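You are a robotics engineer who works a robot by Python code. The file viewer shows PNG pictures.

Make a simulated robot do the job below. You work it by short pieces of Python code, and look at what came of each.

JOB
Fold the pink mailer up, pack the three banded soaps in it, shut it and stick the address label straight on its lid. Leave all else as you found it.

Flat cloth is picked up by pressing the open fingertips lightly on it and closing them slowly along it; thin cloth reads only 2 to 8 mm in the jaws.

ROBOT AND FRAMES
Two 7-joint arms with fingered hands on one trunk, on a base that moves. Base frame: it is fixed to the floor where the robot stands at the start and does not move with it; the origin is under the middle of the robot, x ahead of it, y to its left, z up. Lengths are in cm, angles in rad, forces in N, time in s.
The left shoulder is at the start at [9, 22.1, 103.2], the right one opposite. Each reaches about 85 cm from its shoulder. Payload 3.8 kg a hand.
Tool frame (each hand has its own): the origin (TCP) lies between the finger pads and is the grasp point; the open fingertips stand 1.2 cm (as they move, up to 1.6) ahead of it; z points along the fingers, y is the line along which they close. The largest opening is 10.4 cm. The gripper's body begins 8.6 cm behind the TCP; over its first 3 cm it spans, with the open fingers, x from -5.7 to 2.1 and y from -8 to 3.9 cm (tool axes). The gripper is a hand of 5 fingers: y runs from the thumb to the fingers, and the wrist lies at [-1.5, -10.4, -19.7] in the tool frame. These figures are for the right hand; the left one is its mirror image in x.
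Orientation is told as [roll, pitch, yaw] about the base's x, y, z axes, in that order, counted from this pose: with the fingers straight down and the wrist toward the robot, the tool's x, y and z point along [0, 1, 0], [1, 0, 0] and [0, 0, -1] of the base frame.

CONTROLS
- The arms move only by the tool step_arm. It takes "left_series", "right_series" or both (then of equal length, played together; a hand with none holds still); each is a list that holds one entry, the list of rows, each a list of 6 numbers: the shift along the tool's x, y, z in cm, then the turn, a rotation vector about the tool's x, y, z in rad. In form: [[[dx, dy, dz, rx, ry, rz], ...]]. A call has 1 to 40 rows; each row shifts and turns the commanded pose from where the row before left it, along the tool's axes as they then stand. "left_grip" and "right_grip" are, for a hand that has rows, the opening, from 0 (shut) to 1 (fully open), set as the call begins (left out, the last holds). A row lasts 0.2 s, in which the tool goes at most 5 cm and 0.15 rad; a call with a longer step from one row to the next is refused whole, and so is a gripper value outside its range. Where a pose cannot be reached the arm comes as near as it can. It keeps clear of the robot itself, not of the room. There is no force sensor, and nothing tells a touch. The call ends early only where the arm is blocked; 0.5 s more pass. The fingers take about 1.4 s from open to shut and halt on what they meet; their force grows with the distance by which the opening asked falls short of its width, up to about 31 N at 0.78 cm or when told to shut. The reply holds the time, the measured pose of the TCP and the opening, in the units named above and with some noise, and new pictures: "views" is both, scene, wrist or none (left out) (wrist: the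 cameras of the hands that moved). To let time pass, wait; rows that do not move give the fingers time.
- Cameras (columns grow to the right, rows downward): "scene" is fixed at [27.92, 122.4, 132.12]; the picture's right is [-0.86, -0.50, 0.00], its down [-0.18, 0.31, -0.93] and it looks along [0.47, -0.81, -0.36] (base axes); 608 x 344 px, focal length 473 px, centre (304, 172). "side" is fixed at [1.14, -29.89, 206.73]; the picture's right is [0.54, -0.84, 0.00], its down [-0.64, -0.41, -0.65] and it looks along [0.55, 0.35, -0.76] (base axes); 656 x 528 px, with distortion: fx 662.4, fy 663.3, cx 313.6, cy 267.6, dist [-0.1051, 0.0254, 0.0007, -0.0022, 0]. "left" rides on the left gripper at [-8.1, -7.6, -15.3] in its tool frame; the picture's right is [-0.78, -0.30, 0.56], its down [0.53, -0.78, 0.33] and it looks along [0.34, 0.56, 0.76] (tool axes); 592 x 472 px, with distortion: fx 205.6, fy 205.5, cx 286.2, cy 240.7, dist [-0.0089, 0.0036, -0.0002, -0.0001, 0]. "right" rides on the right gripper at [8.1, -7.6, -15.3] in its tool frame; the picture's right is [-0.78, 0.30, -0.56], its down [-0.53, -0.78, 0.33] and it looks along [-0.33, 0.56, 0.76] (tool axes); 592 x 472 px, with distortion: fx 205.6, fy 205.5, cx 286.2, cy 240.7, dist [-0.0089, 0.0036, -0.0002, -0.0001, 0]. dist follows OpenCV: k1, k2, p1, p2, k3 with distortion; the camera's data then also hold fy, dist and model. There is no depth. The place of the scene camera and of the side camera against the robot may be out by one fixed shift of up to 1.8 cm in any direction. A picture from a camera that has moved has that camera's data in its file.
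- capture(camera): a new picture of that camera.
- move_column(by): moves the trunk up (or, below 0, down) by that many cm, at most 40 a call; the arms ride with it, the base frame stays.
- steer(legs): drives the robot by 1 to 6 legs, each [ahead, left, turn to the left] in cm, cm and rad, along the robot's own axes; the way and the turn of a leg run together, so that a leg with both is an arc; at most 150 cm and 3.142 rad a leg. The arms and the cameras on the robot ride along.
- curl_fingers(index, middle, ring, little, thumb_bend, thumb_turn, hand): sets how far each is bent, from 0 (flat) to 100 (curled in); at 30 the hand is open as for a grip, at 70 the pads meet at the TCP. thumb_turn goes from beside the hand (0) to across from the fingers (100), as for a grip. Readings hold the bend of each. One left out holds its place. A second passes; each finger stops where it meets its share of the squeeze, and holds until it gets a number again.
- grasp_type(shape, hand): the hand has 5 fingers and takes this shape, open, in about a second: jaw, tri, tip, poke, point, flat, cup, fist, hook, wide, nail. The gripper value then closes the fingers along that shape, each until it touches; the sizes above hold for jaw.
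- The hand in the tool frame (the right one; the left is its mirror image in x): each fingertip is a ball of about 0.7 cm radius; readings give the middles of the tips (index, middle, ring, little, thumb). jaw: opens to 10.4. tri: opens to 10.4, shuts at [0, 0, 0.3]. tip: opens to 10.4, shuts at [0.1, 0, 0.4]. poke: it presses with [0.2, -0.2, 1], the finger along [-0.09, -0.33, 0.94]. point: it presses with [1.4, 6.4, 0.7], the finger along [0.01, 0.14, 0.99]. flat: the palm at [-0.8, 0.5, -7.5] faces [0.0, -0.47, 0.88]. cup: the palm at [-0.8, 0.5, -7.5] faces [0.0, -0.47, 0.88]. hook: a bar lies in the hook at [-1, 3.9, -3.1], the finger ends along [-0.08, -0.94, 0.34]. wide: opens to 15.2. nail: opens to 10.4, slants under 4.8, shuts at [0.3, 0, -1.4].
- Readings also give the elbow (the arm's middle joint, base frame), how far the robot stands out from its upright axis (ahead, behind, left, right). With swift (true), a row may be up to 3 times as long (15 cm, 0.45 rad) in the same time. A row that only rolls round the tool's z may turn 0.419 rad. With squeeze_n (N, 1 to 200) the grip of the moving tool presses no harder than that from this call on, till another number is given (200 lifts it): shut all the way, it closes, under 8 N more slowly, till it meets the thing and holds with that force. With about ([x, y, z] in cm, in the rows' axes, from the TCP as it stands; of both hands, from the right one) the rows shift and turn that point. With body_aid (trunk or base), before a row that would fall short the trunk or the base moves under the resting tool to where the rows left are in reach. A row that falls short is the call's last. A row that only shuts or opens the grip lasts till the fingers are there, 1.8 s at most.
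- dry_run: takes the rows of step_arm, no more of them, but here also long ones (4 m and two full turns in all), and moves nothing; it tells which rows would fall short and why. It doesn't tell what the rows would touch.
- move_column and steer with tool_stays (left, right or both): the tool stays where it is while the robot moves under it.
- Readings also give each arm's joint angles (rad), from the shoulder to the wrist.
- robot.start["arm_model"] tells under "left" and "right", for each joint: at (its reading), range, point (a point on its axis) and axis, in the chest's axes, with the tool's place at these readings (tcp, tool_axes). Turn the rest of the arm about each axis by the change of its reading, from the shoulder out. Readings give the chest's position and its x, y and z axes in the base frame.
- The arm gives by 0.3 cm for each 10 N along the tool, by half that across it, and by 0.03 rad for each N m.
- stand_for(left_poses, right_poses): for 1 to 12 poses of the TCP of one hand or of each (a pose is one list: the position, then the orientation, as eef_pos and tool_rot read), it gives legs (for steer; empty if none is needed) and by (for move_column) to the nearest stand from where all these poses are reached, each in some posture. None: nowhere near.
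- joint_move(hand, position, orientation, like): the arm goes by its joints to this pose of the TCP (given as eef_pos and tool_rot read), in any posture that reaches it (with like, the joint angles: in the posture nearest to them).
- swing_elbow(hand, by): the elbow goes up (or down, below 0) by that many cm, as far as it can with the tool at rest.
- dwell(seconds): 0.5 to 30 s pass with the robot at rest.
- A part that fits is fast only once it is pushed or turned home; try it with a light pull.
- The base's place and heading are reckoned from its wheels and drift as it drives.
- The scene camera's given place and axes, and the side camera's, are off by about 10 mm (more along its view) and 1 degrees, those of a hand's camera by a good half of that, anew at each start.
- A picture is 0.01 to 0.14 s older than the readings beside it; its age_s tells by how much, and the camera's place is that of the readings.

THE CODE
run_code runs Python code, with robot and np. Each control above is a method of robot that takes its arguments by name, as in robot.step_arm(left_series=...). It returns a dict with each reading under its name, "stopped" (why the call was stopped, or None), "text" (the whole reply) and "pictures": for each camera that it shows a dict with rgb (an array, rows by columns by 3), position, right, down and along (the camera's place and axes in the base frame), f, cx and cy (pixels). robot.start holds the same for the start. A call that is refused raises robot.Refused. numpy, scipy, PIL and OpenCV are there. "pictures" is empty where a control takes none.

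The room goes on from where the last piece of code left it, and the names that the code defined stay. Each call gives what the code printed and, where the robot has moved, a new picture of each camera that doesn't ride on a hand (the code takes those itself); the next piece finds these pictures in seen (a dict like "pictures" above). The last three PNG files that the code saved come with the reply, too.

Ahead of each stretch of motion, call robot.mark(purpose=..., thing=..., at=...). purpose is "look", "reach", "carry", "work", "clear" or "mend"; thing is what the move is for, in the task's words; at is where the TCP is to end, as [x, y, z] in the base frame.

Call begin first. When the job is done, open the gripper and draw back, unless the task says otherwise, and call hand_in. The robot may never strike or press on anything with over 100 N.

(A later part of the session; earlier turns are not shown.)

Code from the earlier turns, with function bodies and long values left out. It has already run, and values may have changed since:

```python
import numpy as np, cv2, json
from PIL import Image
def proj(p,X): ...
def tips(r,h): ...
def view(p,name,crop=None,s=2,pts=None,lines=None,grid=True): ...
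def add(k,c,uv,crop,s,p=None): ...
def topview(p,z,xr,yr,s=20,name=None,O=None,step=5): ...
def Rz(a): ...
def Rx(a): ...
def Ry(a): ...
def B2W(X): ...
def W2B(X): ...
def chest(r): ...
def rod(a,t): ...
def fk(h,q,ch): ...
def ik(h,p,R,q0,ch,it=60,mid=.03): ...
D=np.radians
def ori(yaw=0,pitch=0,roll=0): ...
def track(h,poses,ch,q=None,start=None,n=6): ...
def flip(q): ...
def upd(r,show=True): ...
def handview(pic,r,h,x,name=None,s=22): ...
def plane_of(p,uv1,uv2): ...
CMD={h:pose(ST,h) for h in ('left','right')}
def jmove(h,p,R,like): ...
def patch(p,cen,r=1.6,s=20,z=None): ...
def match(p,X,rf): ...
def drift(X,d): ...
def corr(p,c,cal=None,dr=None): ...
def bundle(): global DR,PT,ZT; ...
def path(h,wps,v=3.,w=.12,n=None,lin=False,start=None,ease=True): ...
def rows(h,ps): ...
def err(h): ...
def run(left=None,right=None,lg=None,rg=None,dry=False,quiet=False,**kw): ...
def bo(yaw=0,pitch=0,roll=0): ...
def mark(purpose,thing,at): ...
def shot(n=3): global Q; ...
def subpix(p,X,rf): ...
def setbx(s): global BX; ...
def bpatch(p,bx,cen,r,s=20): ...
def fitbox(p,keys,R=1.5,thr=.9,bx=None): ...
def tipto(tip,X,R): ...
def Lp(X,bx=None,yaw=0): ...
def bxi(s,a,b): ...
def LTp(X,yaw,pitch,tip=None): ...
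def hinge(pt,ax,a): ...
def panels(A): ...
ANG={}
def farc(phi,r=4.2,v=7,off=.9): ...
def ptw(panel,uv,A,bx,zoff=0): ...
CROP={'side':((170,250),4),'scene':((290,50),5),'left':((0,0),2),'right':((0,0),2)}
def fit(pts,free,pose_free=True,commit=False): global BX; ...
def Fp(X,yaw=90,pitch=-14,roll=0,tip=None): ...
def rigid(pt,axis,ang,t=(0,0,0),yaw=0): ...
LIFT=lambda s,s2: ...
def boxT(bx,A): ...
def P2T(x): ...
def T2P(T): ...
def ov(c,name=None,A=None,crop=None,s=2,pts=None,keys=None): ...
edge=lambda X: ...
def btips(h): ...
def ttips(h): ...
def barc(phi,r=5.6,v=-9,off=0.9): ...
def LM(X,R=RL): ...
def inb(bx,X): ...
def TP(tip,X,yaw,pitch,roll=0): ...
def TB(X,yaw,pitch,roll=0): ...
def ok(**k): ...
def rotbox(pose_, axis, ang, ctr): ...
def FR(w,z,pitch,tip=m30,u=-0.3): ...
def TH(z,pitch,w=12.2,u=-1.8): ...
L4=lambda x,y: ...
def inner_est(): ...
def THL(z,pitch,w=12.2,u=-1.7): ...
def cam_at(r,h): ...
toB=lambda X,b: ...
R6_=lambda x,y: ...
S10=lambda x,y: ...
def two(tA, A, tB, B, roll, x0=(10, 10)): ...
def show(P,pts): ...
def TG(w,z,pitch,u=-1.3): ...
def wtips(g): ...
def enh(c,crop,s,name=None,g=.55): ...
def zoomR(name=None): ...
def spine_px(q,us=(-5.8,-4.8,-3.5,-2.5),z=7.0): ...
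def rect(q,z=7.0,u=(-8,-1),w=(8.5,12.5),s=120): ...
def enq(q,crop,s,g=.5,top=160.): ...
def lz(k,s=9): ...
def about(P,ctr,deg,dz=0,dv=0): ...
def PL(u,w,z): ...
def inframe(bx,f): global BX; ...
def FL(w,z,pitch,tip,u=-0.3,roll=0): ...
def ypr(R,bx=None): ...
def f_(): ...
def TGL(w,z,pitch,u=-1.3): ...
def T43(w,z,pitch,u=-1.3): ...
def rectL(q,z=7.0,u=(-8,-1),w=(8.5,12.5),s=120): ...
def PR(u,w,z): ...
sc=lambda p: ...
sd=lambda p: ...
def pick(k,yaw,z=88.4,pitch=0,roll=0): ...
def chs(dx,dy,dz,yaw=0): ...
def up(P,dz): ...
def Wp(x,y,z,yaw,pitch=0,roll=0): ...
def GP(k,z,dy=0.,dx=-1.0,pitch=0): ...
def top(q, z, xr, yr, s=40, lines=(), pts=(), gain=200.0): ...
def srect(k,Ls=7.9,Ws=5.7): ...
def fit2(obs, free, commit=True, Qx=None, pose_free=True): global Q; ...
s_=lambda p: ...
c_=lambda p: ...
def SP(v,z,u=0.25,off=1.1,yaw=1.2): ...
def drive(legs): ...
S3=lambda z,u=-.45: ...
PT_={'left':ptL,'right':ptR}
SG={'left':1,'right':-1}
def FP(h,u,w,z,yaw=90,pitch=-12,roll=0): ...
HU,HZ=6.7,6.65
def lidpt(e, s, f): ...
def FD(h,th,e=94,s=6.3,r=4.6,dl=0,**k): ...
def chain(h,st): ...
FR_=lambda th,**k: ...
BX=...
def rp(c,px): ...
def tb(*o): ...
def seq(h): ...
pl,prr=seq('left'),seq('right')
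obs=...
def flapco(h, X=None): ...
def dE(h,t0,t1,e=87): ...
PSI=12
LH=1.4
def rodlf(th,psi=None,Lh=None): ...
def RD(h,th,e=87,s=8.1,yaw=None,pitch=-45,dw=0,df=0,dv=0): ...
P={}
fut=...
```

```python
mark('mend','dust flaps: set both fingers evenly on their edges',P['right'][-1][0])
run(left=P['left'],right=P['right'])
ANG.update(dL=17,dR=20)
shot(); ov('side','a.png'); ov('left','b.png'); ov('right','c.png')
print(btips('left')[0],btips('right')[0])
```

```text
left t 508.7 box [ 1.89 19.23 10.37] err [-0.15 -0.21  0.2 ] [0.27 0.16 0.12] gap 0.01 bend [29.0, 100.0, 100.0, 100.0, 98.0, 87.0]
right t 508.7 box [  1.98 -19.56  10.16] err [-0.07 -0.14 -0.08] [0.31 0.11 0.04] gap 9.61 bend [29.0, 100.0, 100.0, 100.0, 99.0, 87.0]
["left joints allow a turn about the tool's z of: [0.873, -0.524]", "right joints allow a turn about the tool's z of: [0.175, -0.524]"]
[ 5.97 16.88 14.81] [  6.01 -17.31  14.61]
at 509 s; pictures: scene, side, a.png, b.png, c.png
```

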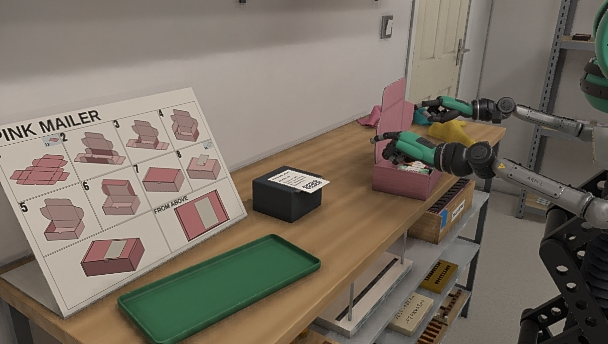

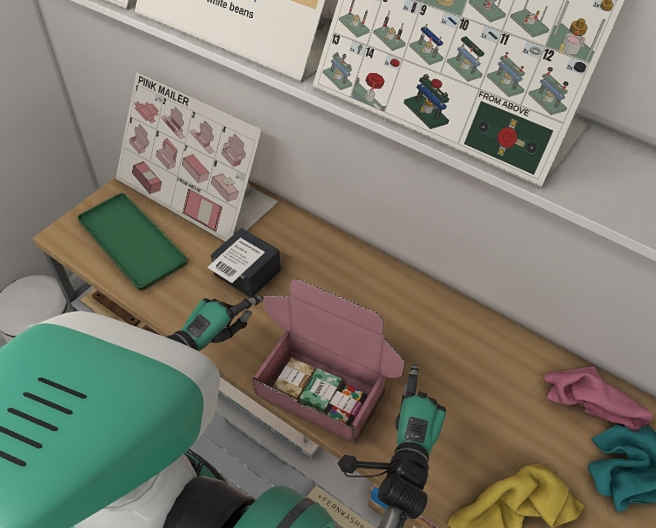

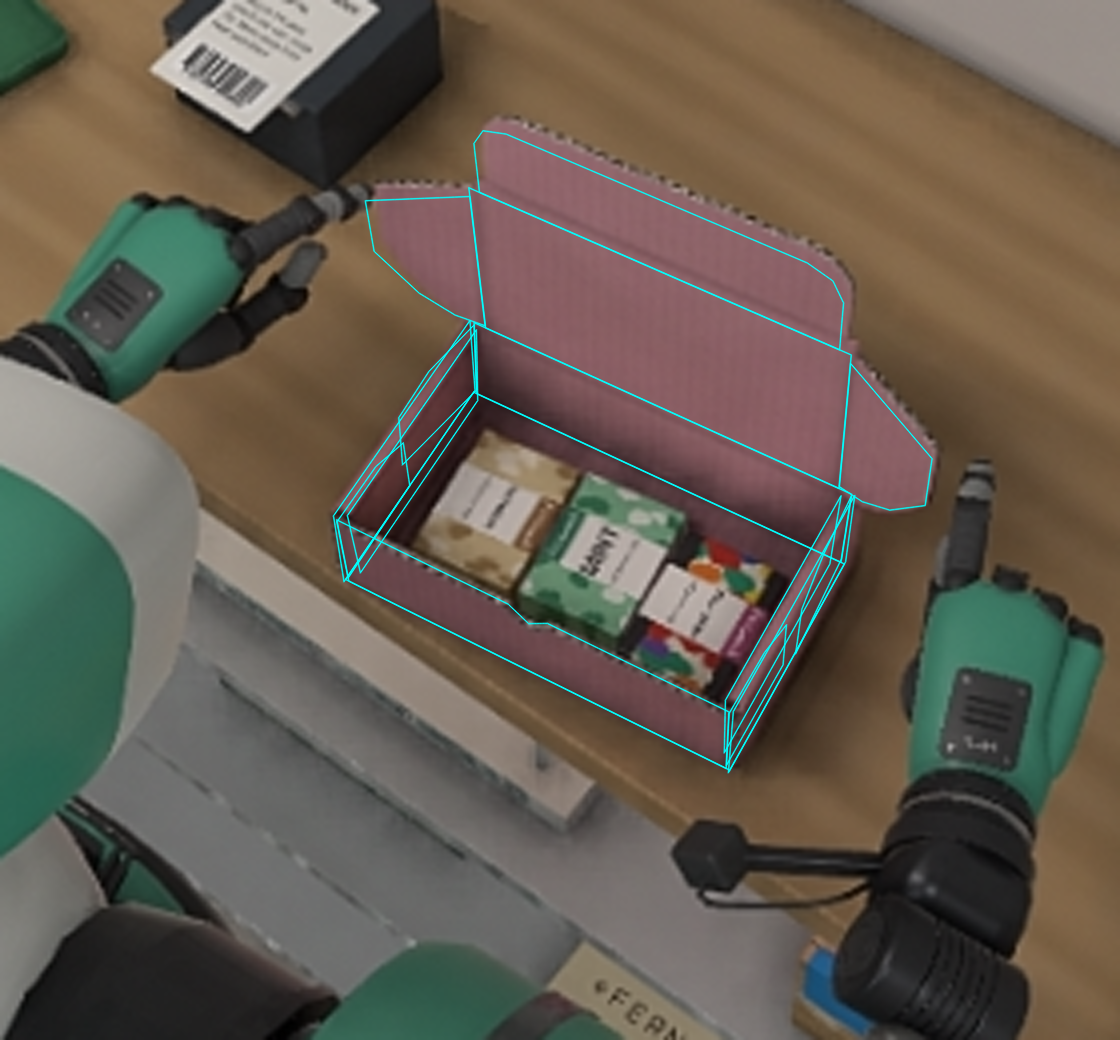

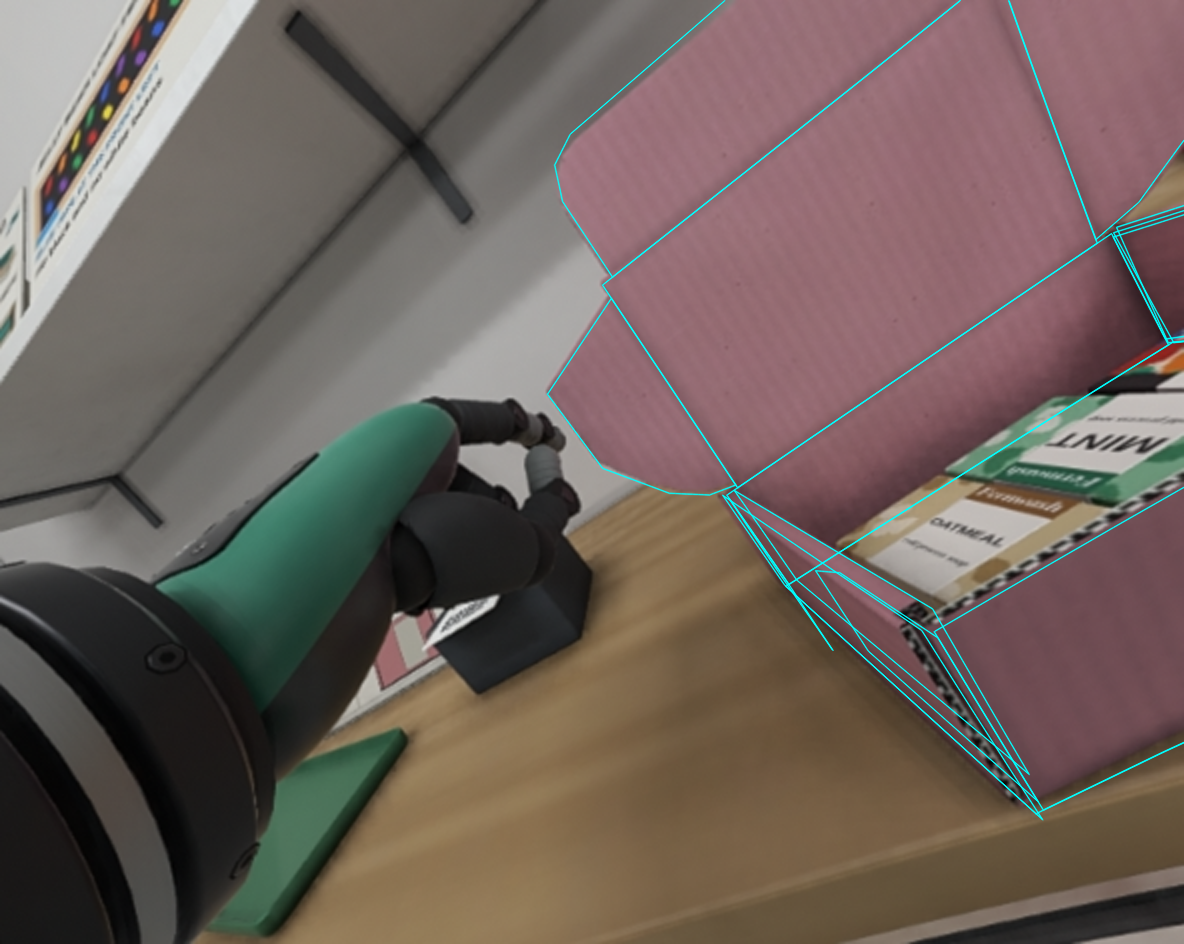

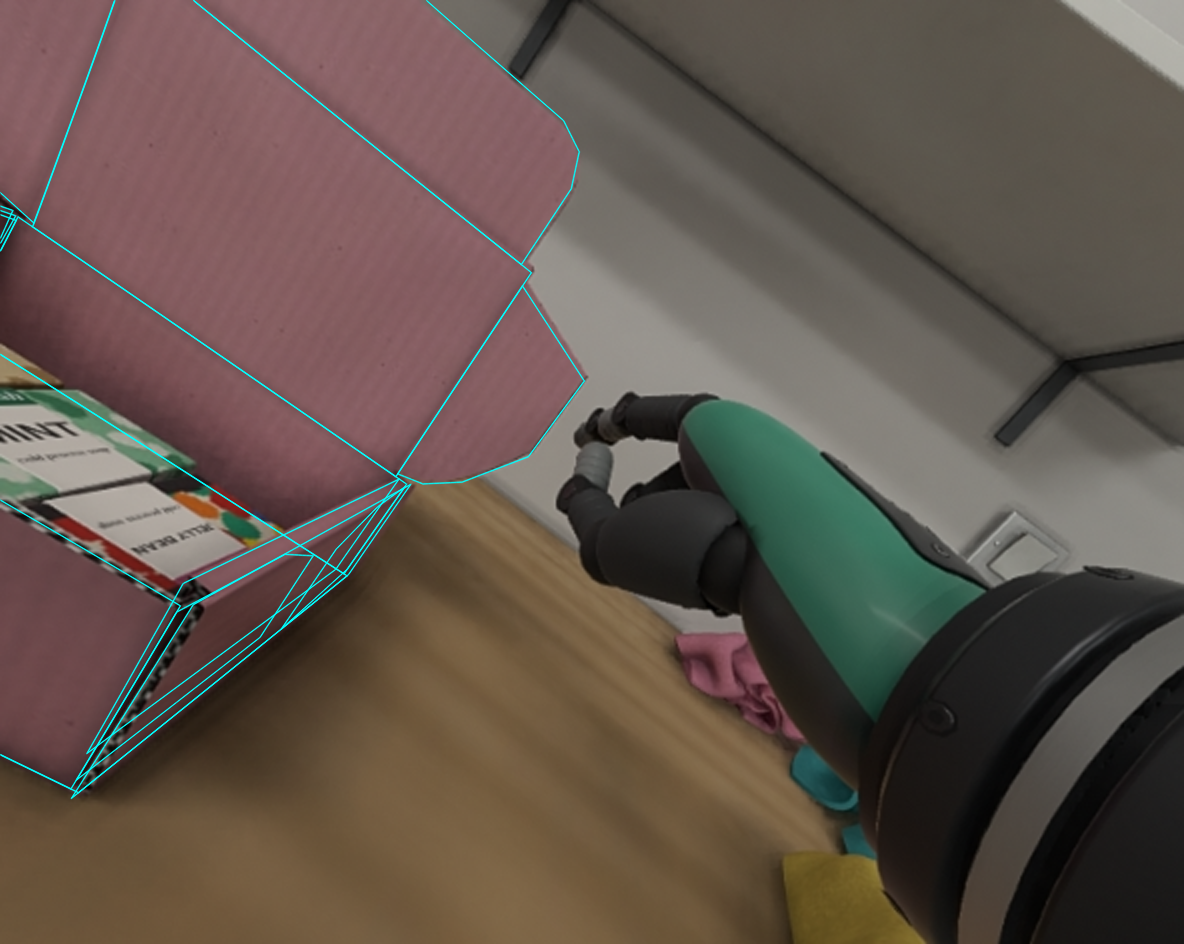

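```python
EL=tb(('side',(371,186)),('left',(546,392)))
EL2=tb(('side',(378,238)),('left',(600,465)))
ER=tb(('side',(938,446)),('right',(588,376)))
ER2=tb(('side',(932,500)),('right',(531,456)))
cL=tb(('side',(474,182)),('left',(603,283))); cR=tb(('side',(856,340)),('right',(533,269)))
# reported fingertip vs seen
for h in ('left','right'):
    X=B2W(btips(h)[0]); print(h,(proj(Q['side'],X)[0]-CROP['side'][0])*4,(proj(Q[h],X)[0])*2)
L=B2W(btips('left')[0]); Rr=B2W(btips('right')[0])
a=view(Q['side'],None,(235,280,285,320),12,pts=[L,B2W(EL),B2W(EL2)]); b=view(Q['side'],None,(385,350,435,390),12,pts=[Rr,B2W(ER),B2W(ER2)])
c=view(Q['left'],None,(250,190,300,230),12,pts=[L,B2W(EL)]); d=view(Q['right'],None,(270,185,320,225),12,pts=[Rr,B2W(ER)])
Image.fromarray((np.clip(np.vstack([np.hstack([a,b]),np.hstack([c,d])])/200.,0,1)**.7*255).astype(np.uint8)).save('a.png')
```

```text
[ 5.49 15.63 17.  ] [0.04 0.04]
[ 5.66 15.66 12.4 ] [0.07 0.07]
[  4.96 -15.52  17.16] [0.01 0.01]
[  5.06 -15.63  12.31] [0.04 0.04]
[ 6.51 10.16 19.57] [0.01 0.01]
[  6.81 -10.2   19.77] [0.04 0.04]
left [359.07 197.06] [552.47 441.25]
right [976.56 473.5 ] [584.65 438.33]
at 509 s; pictures: a.png
```

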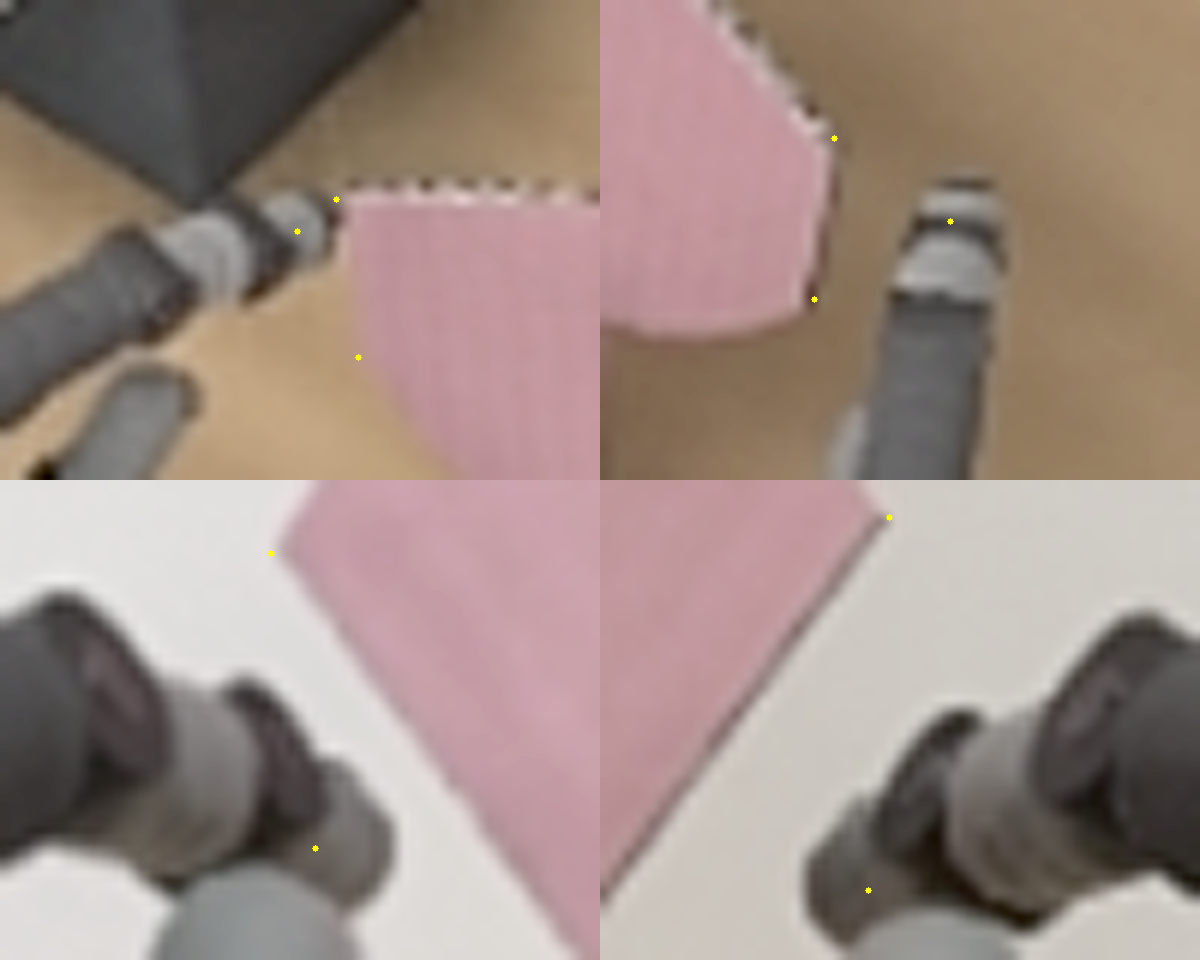

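```python
ANG.update(lid=2.3)
def RE(h,t,**k):
    k.setdefault('e',90); k.setdefault('dw',-.25); k.setdefault('df',-.1); k.setdefault('dv',.2); k.setdefault('s',8.0 if h=='left' else 8.2)
    return RD(h,t,**k)
def seq(h,t0): return [RE(h,t0,dw=.65),RE(h,t0,dw=.2),RE(h,t0,dw=-.1),RE(h,t0+2,dw=-.25)]+[RE(h,t) for t in (t0*.5+14,30,38,46,54,61,66)]
pl,prr=seq('left',11),seq('right',17)
for h,p_ in (('left',pl),('right',prr)): print([W2B(p+R@PT_[h]) for p,R in p_])
if ok(left=pl,right=prr):
    mark('work','fold the dust flaps in',prr[-1][0])
    run(left=pl,right=prr)
    ANG.update(dL=66,dR=66)
    shot(); ov('side','a.png'); ov('left','b.png'); ov('right','c.png')
    print(btips('left')[0],btips('right')[0])
```

```text
[array([ 7.33, 17.24, 14.65]), array([ 7.33, 16.79, 14.65]), array([ 7.33, 16.49, 14.65]), array([ 7.14, 16.3 , 14.65]), array([ 6.54, 16.12, 14.65]), array([ 5.63, 15.7 , 14.65]), array([ 4.99, 15.27, 14.65]), array([ 4.42, 14.76, 14.65]), array([ 3.93, 14.17, 14.65]), array([ 3.57, 13.6 , 14.65]), array([ 3.35, 13.17, 14.65])]
[array([  6.77, -16.7 ,  14.85]), array([  6.77, -16.25,  14.85]), array([  6.77, -15.95,  14.85]), array([  6.59, -15.74,  14.85]), array([  6.27, -15.62,  14.85]), array([  5.63, -15.3 ,  14.85]), array([  4.99, -14.87,  14.85]), array([  4.42, -14.36,  14.85]), array([  3.93, -13.77,  14.85]), array([  3.57, -13.2 ,  14.85]), array([  3.35, -12.77,  14.85])]
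every row is in reach
left fingertips at the last pose, as now bent (base frame): [[60.8, 20.8, 100.6], [52.2, 24.5, 99.7], [52.0, 26.1, 99.8], [51.8, 27.3, 100.2], [56.7, 21.0, 100.2]]
right fingertips at the last pose, as now bent (base frame): [[62.4, -5.2, 100.7], [54.3, -9.8, 99.8], [54.2, -11.3, 100.0], [54.2, -12.7, 100.3], [58.3, -6.0, 100.4]]
left t 511.4 box [-0.69 15.33 10.16] err [ 0.07 -0.15  0.07] [-0.02  0.14  0.24] gap 9.57 bend [29.0, 100.0, 100.0, 100.0, 98.0, 87.0]
right t 511.4 box [ -0.95 -15.34  10.33] err [-0.19 -0.27 -0.03] [0.37 0.18 0.06] gap 0.0 bend [27.0, 100.0, 100.0, 100.0, 99.0, 87.0]
["left joints allow a turn about the tool's z of: [1.047, -0.349]", "right joints allow a turn about the tool's z of: [0.175, -0.873]"]
[ 3.27 13.04 14.68] [  3.18 -12.96  14.92]
at 511 s; pictures: scene, side, a.png, b.png, c.png
```

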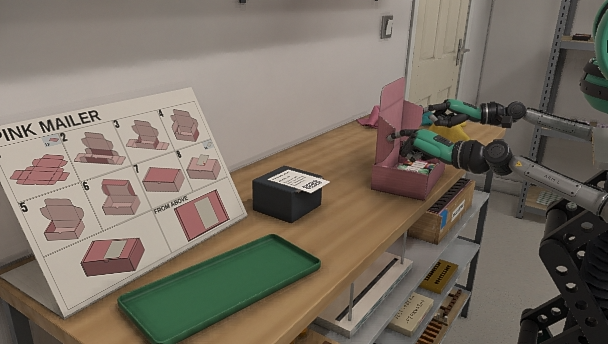

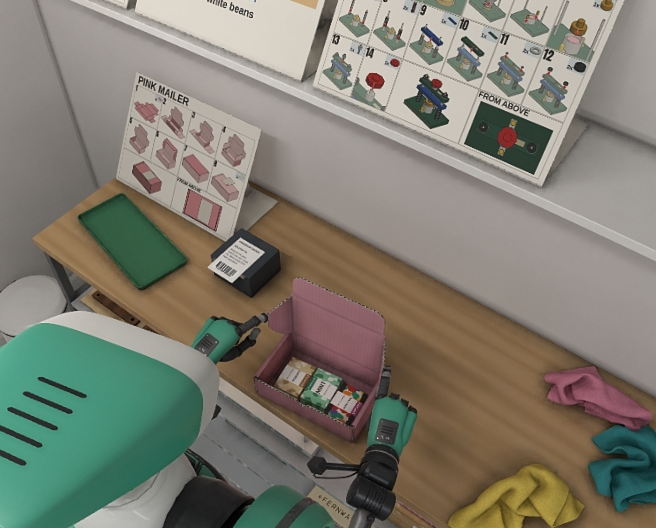

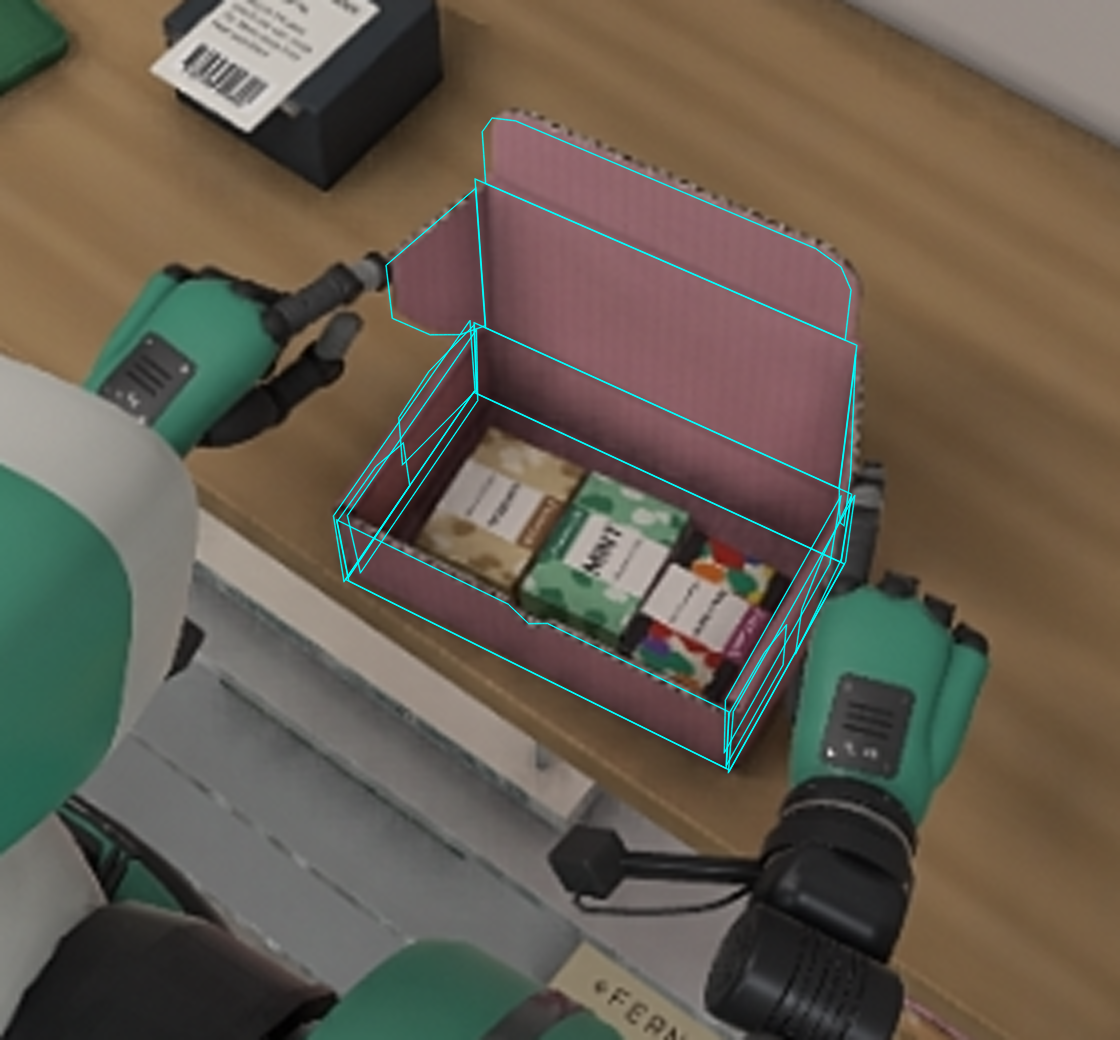

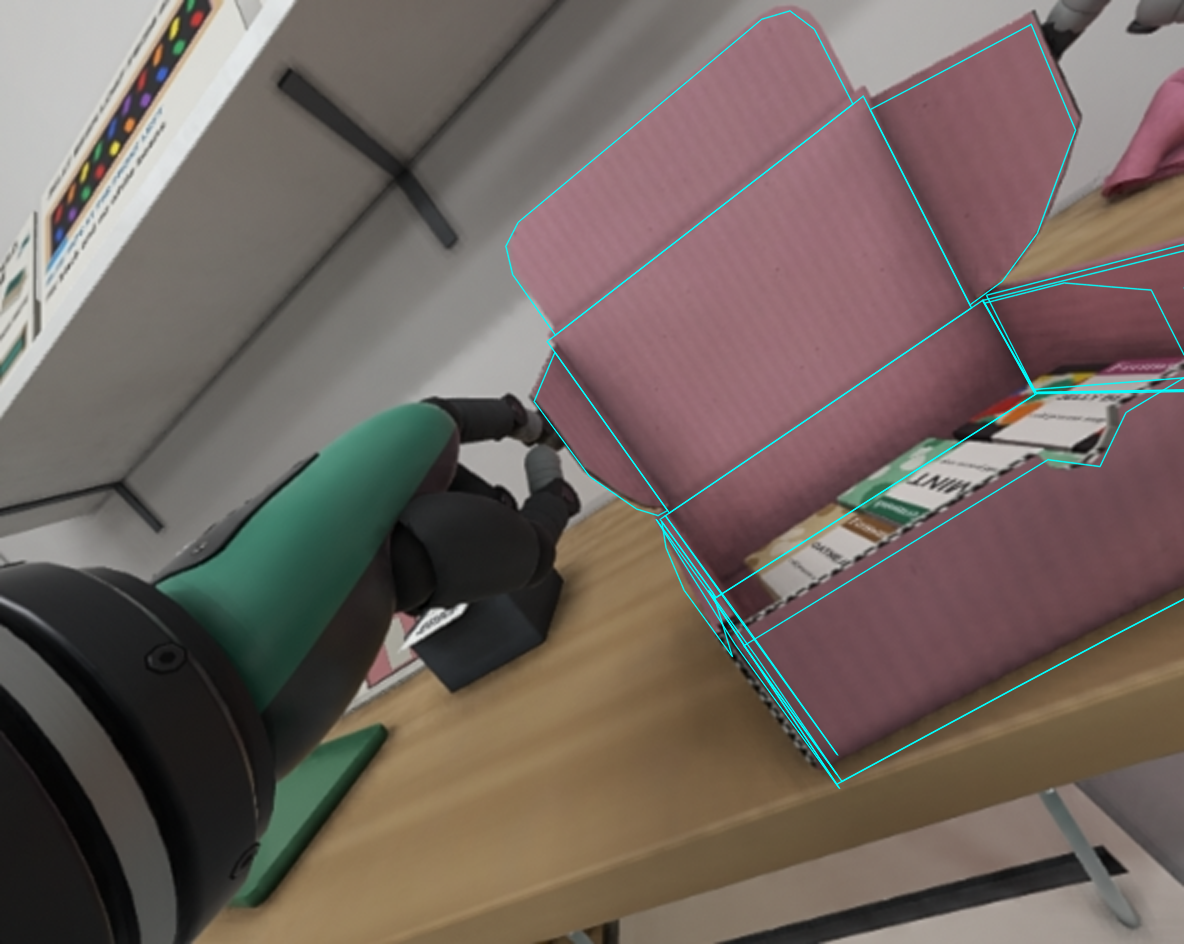

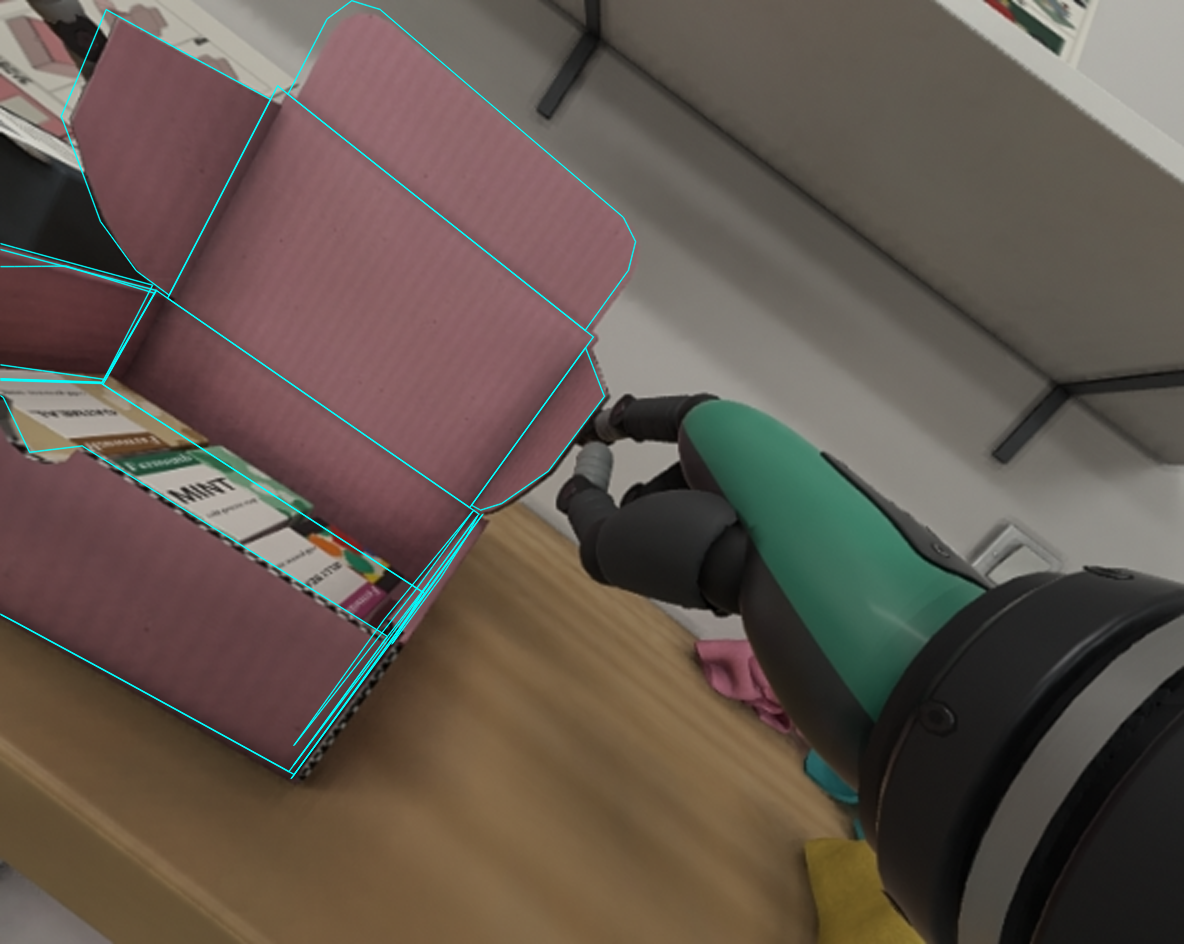

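```python
obs=[('side','dL',(23.4,15.8),(392,258)),('side','f',(-13.1,11),(340,513)),('side','f',(-13.1,-11),(730,710)),('side','floor',(-6.75,-11.3),(729,770)),('side','lid',(25.95,10.3),(486,176)),('side','lid',(25.95,-10.3),(862,340)),
('left','dL',(23.4,15.8),(532,398)),('left','lid',(25.95,10.3),(550,338)),('left','lid',(25.95,-10.3),(865,87)),('left','dR',(23.4,-15.8),(1035,11)),('left','dR',(18.85,-15.8),(1081,117)),('left','floor',(-6.75,11.1),(825,766)),('left','f',(-13.1,11),(735,632)),
('right','dL',(23.4,15.8),(115,19)),('right','dL',(18.85,15.8),(70,125)),('right','lid',(25.95,10.3),(289,94)),('right','dR',(23.4,-15.8),(608,396)),('right','floor',(-6.75,-11.1),(296,776)),('right','f',(-13.1,-11),(392,642))]
fit(obs,['f','lid','dL','dR'],commit=True)
for h in ('left','right'): print(h,btips(h)[0],flapco(h),W2B(CMD[h][0]+CMD[h][1]@PT_[h]),ypr(CMD[h][1],BX))
for u,v in ((-6.75,-11.35),(-6.75,11.35)):
    X=B2W([u,v,0]); print(X, X[0]-(49.4+.083*X[1]))
```

```text
[58.62  7.43 85.96] 2.53 {'f': np.float64(88.9), 'lid': np.float64(2.5), 'dL': np.float64(62.5), 'dR': np.float64(64.7)} res mm [1.3 1.  0.2 1.5 1.6 3.3 2.2 0.6 4.  6.1 6.4 5.1 1.5 2.2 3.1 2.3 2.  2.8 2.6]
left [ 2.84 13.25 14.68] [8.06 4.84 0.81] [ 2.92 13.38 14.65] [-11.1 -45.    0. ]
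right [  3.18 -12.75  14.92] [8.3  4.28 0.69] [  3.35 -12.56  14.85] [ 12.9 -45.    0. ]
[52.38 -4.21 85.96] 3.3305915124592715
[51.38 18.47 85.96] 0.44764538746686355
at 511 s; pictures: none, as the robot has not moved
```

```python
def Pm(h,s,a,b,th,e):
    t=D(th); l=a*np.cos(t)+b*np.sin(t); f=a*np.sin(t)-b*np.cos(t); u,z=lidpt(e,s,f); return np.array([u,SG[h]*(10.3+l),z])
P={}
for h in ('left','right'):
    s,a,b=flapco(h); t0=ANG['dL' if h=='left' else 'dR']; X0=W2B(CMD[h][0]+CMD[h][1]@PT_[h]); y0=abs(ypr(CMD[h][1],BX)[0]); P[h]=[]
    for k in (.1,.27,.45,.63,.8,.93,1):
        t=t0+k*(102-t0); yw=y0+k*(16-y0)
        X=X0+Pm(h,s,a-.75*D(t-t0+yw-y0),b,t,89.7)-Pm(h,s,a,b,t0,89.7)
        P[h].append(FP(h,X[0],abs(X[1]),X[2],yw,-45))
    print(h,X)
if ok(left=P['left'],right=P['right']):
    mark('work','fold the dust flaps past square',P['right'][-1][0])
    run(left=P['left'],right=P['right'])
    ANG.update(dL=101,dR=101)
    shot(); ov('side','a.png'); ov('left','b.png'); ov('right','c.png')
    print(btips('left')[0],btips('right')[0])
```

```text
left [ 2.51 10.34 14.65]
right [  3.11 -10.    14.85]
every row is in reach
left fingertips at the last pose, as now bent (base frame): [[60.5, 17.7, 100.6], [52.3, 22.2, 99.7], [52.2, 23.8, 99.8], [52.1, 25.0, 100.2], [56.4, 18.3, 100.2]]
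right fingertips at the last pose, as now bent (base frame): [[62.0, -2.5, 100.8], [54.2, -7.7, 99.8], [54.2, -9.2, 100.0], [54.2, -10.6, 100.3], [57.9, -3.7, 100.4]]
left t 513.3 box [-1.42 12.75 10.19] err [ 0.   -0.19  0.1 ] [0.1  0.06 0.38] gap 9.57 bend [29.0, 100.0, 100.0, 100.0, 98.0, 87.0]
right t 513.3 box [ -0.98 -12.82  10.22] err [-0.15 -0.24 -0.14] [ 0.4   0.09 -0.13] gap 0.0 bend [29.0, 100.0, 100.0, 100.0, 99.0, 87.0]
["left joints allow a turn about the tool's z of: [1.047, -0.349]", "right joints allow a turn about the tool's z of: [0.175, -0.698]"]
[ 2.47 10.15 14.52] [  2.95 -10.39  14.52]
at 513 s; pictures: scene, side, a.png, b.png, c.png
```

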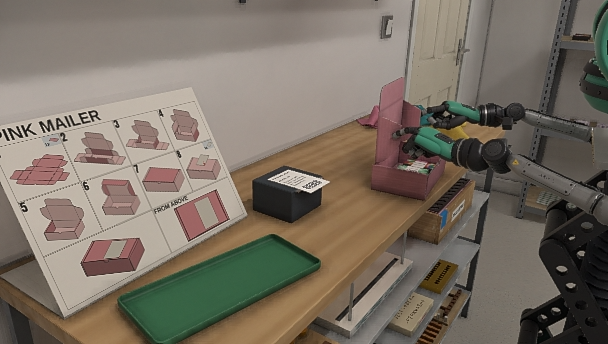

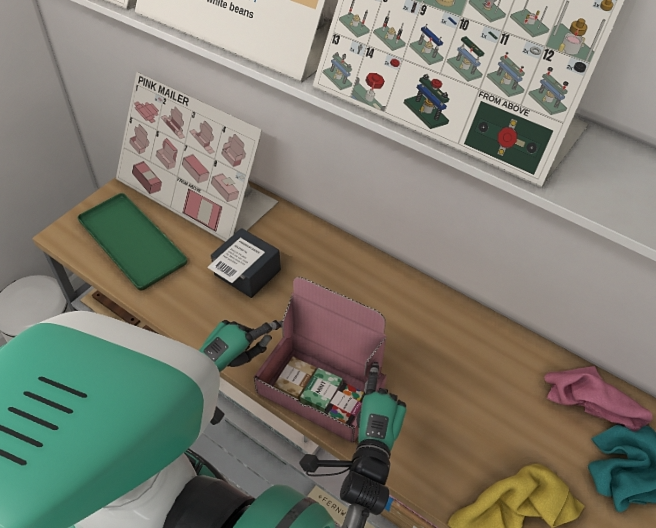

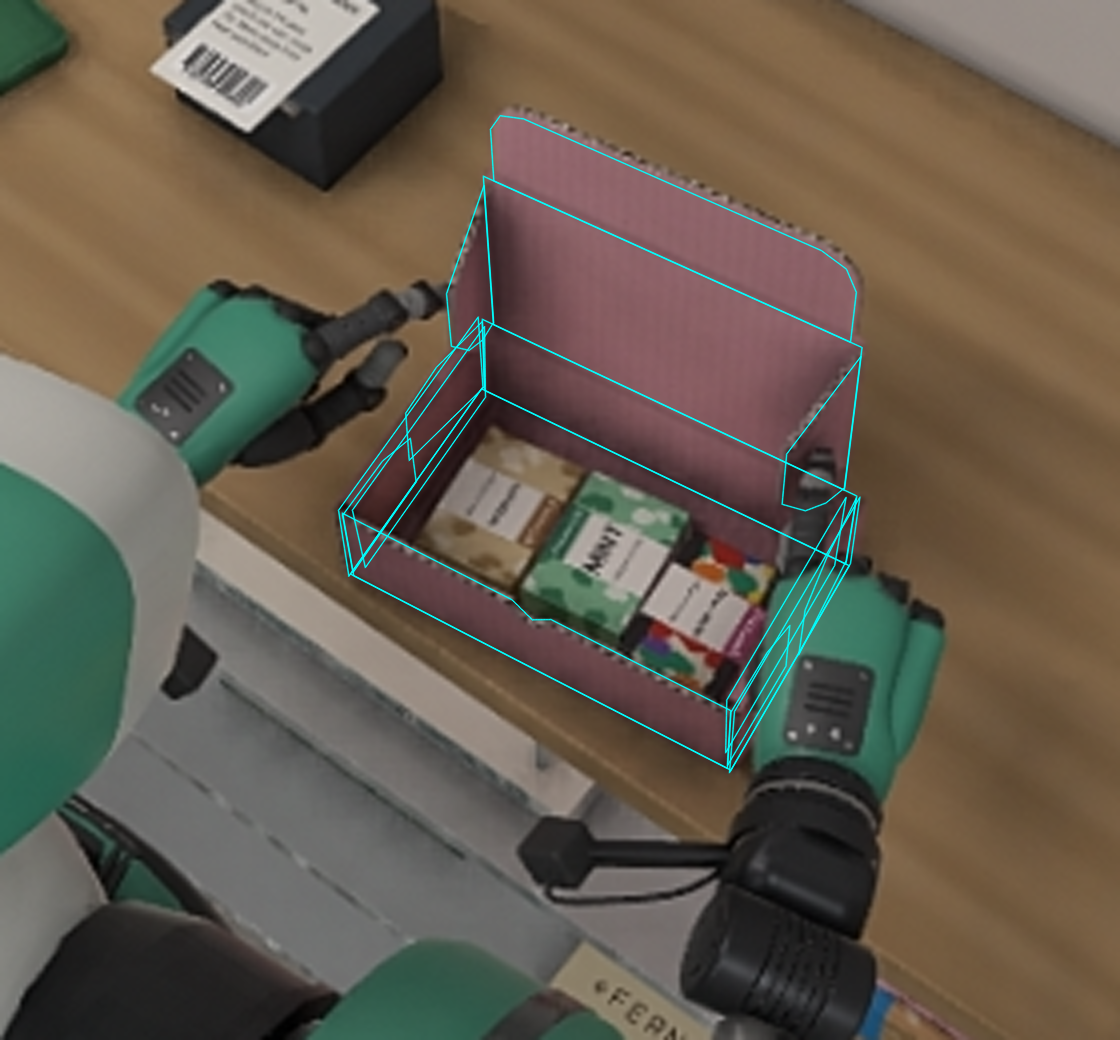

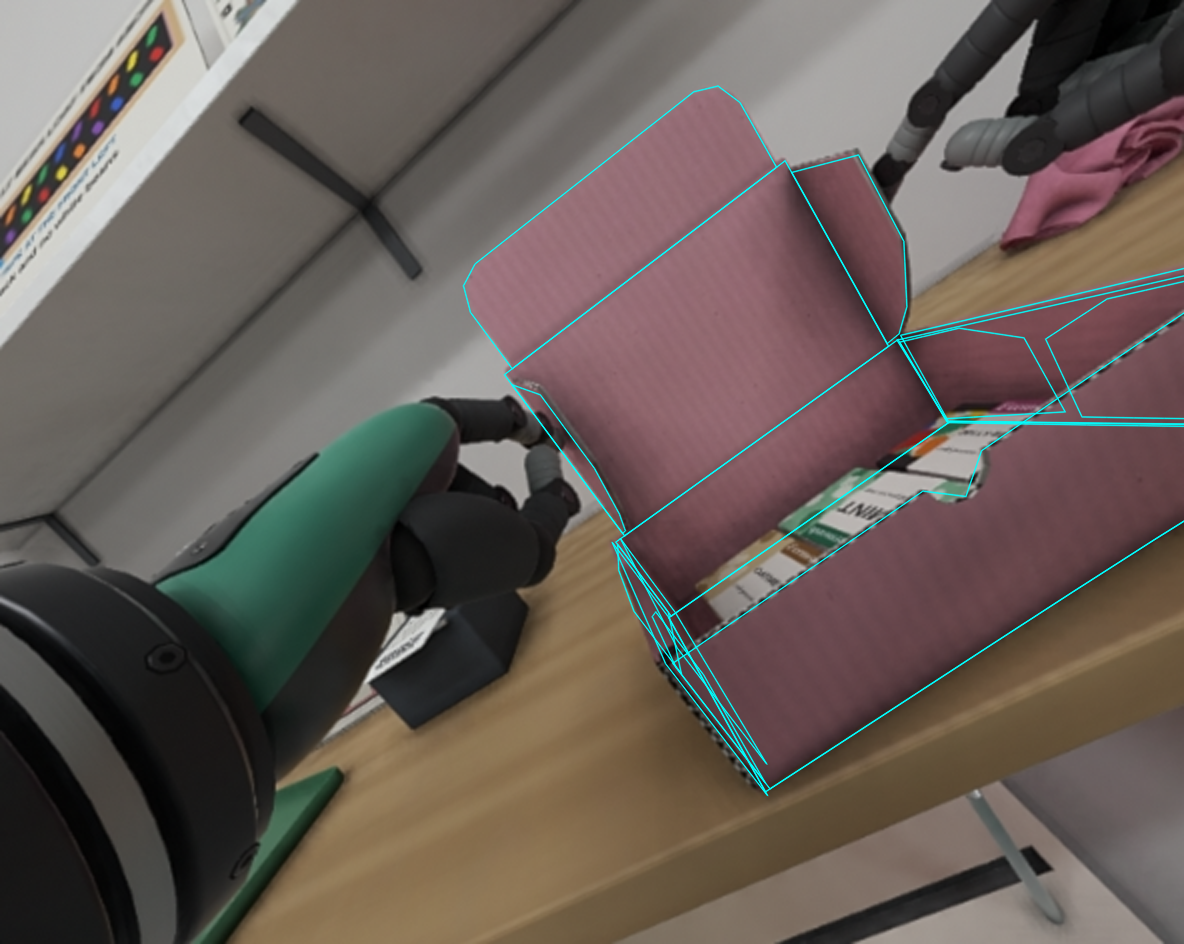

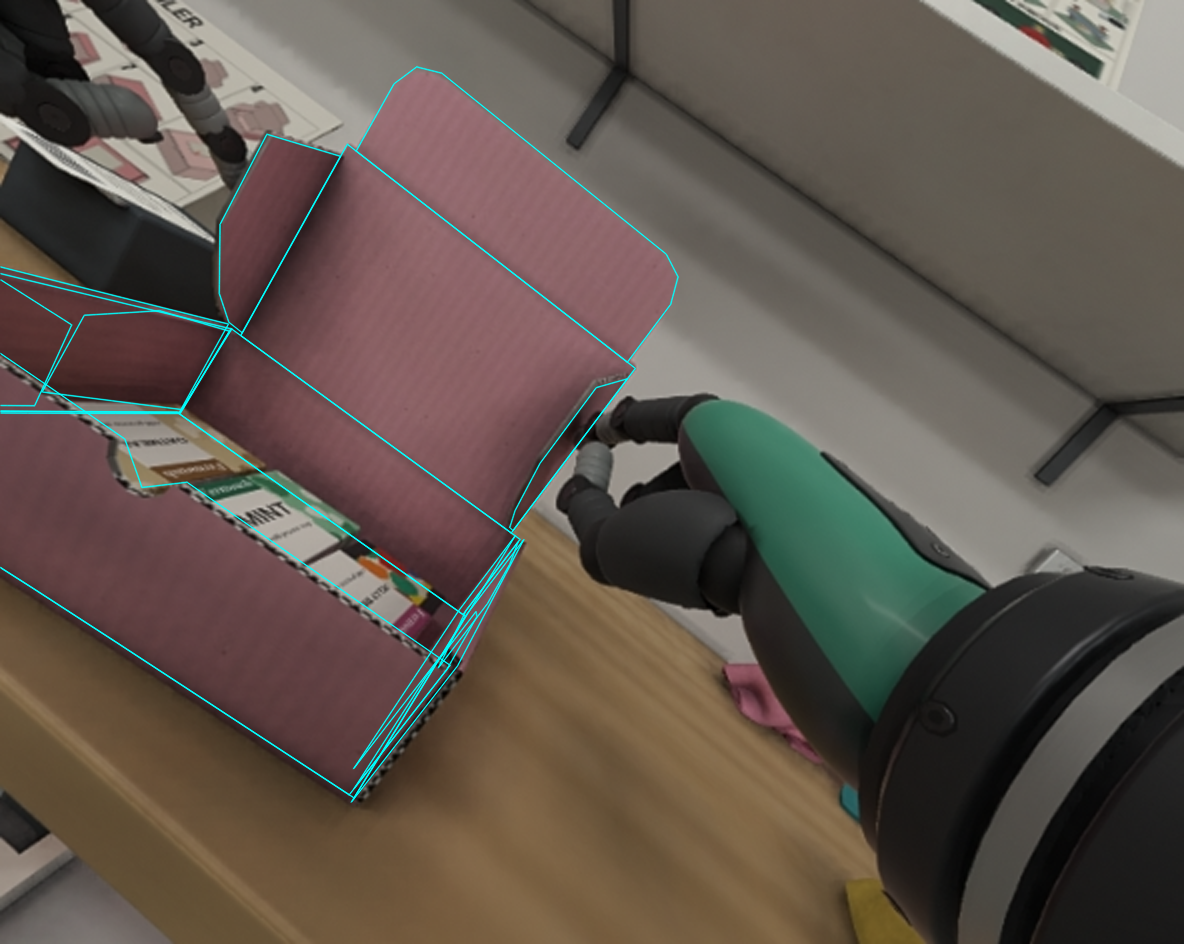

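```python
HX={h:(W2B(CMD[h][0]+CMD[h][1]@PT_[h]),abs(ypr(CMD[h][1],BX)[0])) for h in ('left','right')}
def low(h,de,shr=0.):
    X0,y0=HX[h]; r=np.array([X0[0]-6.8,X0[2]-HZ]); a=D(de); r=np.array([r[0]*np.cos(a)-r[1]*np.sin(a),r[0]*np.sin(a)+r[1]*np.cos(a)])*(1-shr*de/50)
    return FP(h,6.8+r[0],abs(X0[1]),HZ+r[1],y0+de*.08,-45+de*.24)
P={h:[low(h,d,.01) for d in (2,6,11,16,21,26,30)] for h in HX}
for h in HX: print([W2B(p+R@PT_[h]) for p,R in P[h]][-1], W2B(low(h,50,.01)[0]+low(h,50,.01)[1]@PT_[h]))
if ok(left=P['left']+[low('left',d) for d in (36,42,48,52)],right=P['right']+[low('right',d) for d in (36,42,48,52)]):
    mark('work','lower the lid with its dust flaps inside',P['right'][-1][0])
    run(left=P['left'],right=P['right'])
    ANG.update(lid=32.5)
    shot(); ov('side','a.png'); ov('left','b.png'); ov('right','c.png')
    print(btips('left')[0],btips('right')[0])
```

```text
[-0.87 10.34 11.4 ] [-2.   10.34  8.48]
[ -0.45 -10.    11.87] [ -1.77 -10.     9.07]
every row is in reach
left fingertips at the last pose, as now bent (base frame): [[55.8, 17.6, 94.0], [48.0, 22.6, 95.2], [48.0, 24.1, 95.4], [48.1, 25.4, 95.9], [51.8, 18.4, 94.7]]
right fingertips at the last pose, as now bent (base frame): [[57.0, -2.9, 94.5], [49.6, -8.4, 95.7], [49.7, -10.0, 96.0], [49.9, -11.3, 96.4], [53.0, -4.2, 95.2]]
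left t 515.1 box [-5.27 13.18  7.42] err [-0.07 -0.09 -0.02] [ 0.18 -0.19  0.01] gap 0.0 bend [29.0, 100.0, 100.0, 100.0, 98.0, 87.0]
right t 515.1 box [ -5.01 -13.09   7.97] err [-0.23 -0.19 -0.01] [ 0.26  0.08 -0.2 ] gap 0.0 bend [29.0, 100.0, 100.0, 100.0, 99.0, 87.0]
["left joints allow a turn about the tool's z of: [0.873, -0.524]", "right joints allow a turn about the tool's z of: [0.175, -0.698]"]
[-1.05 10.26 11.24] [ -0.79 -10.28  11.75]
at 515 s; pictures: scene, side, a.png, b.png, c.png
```

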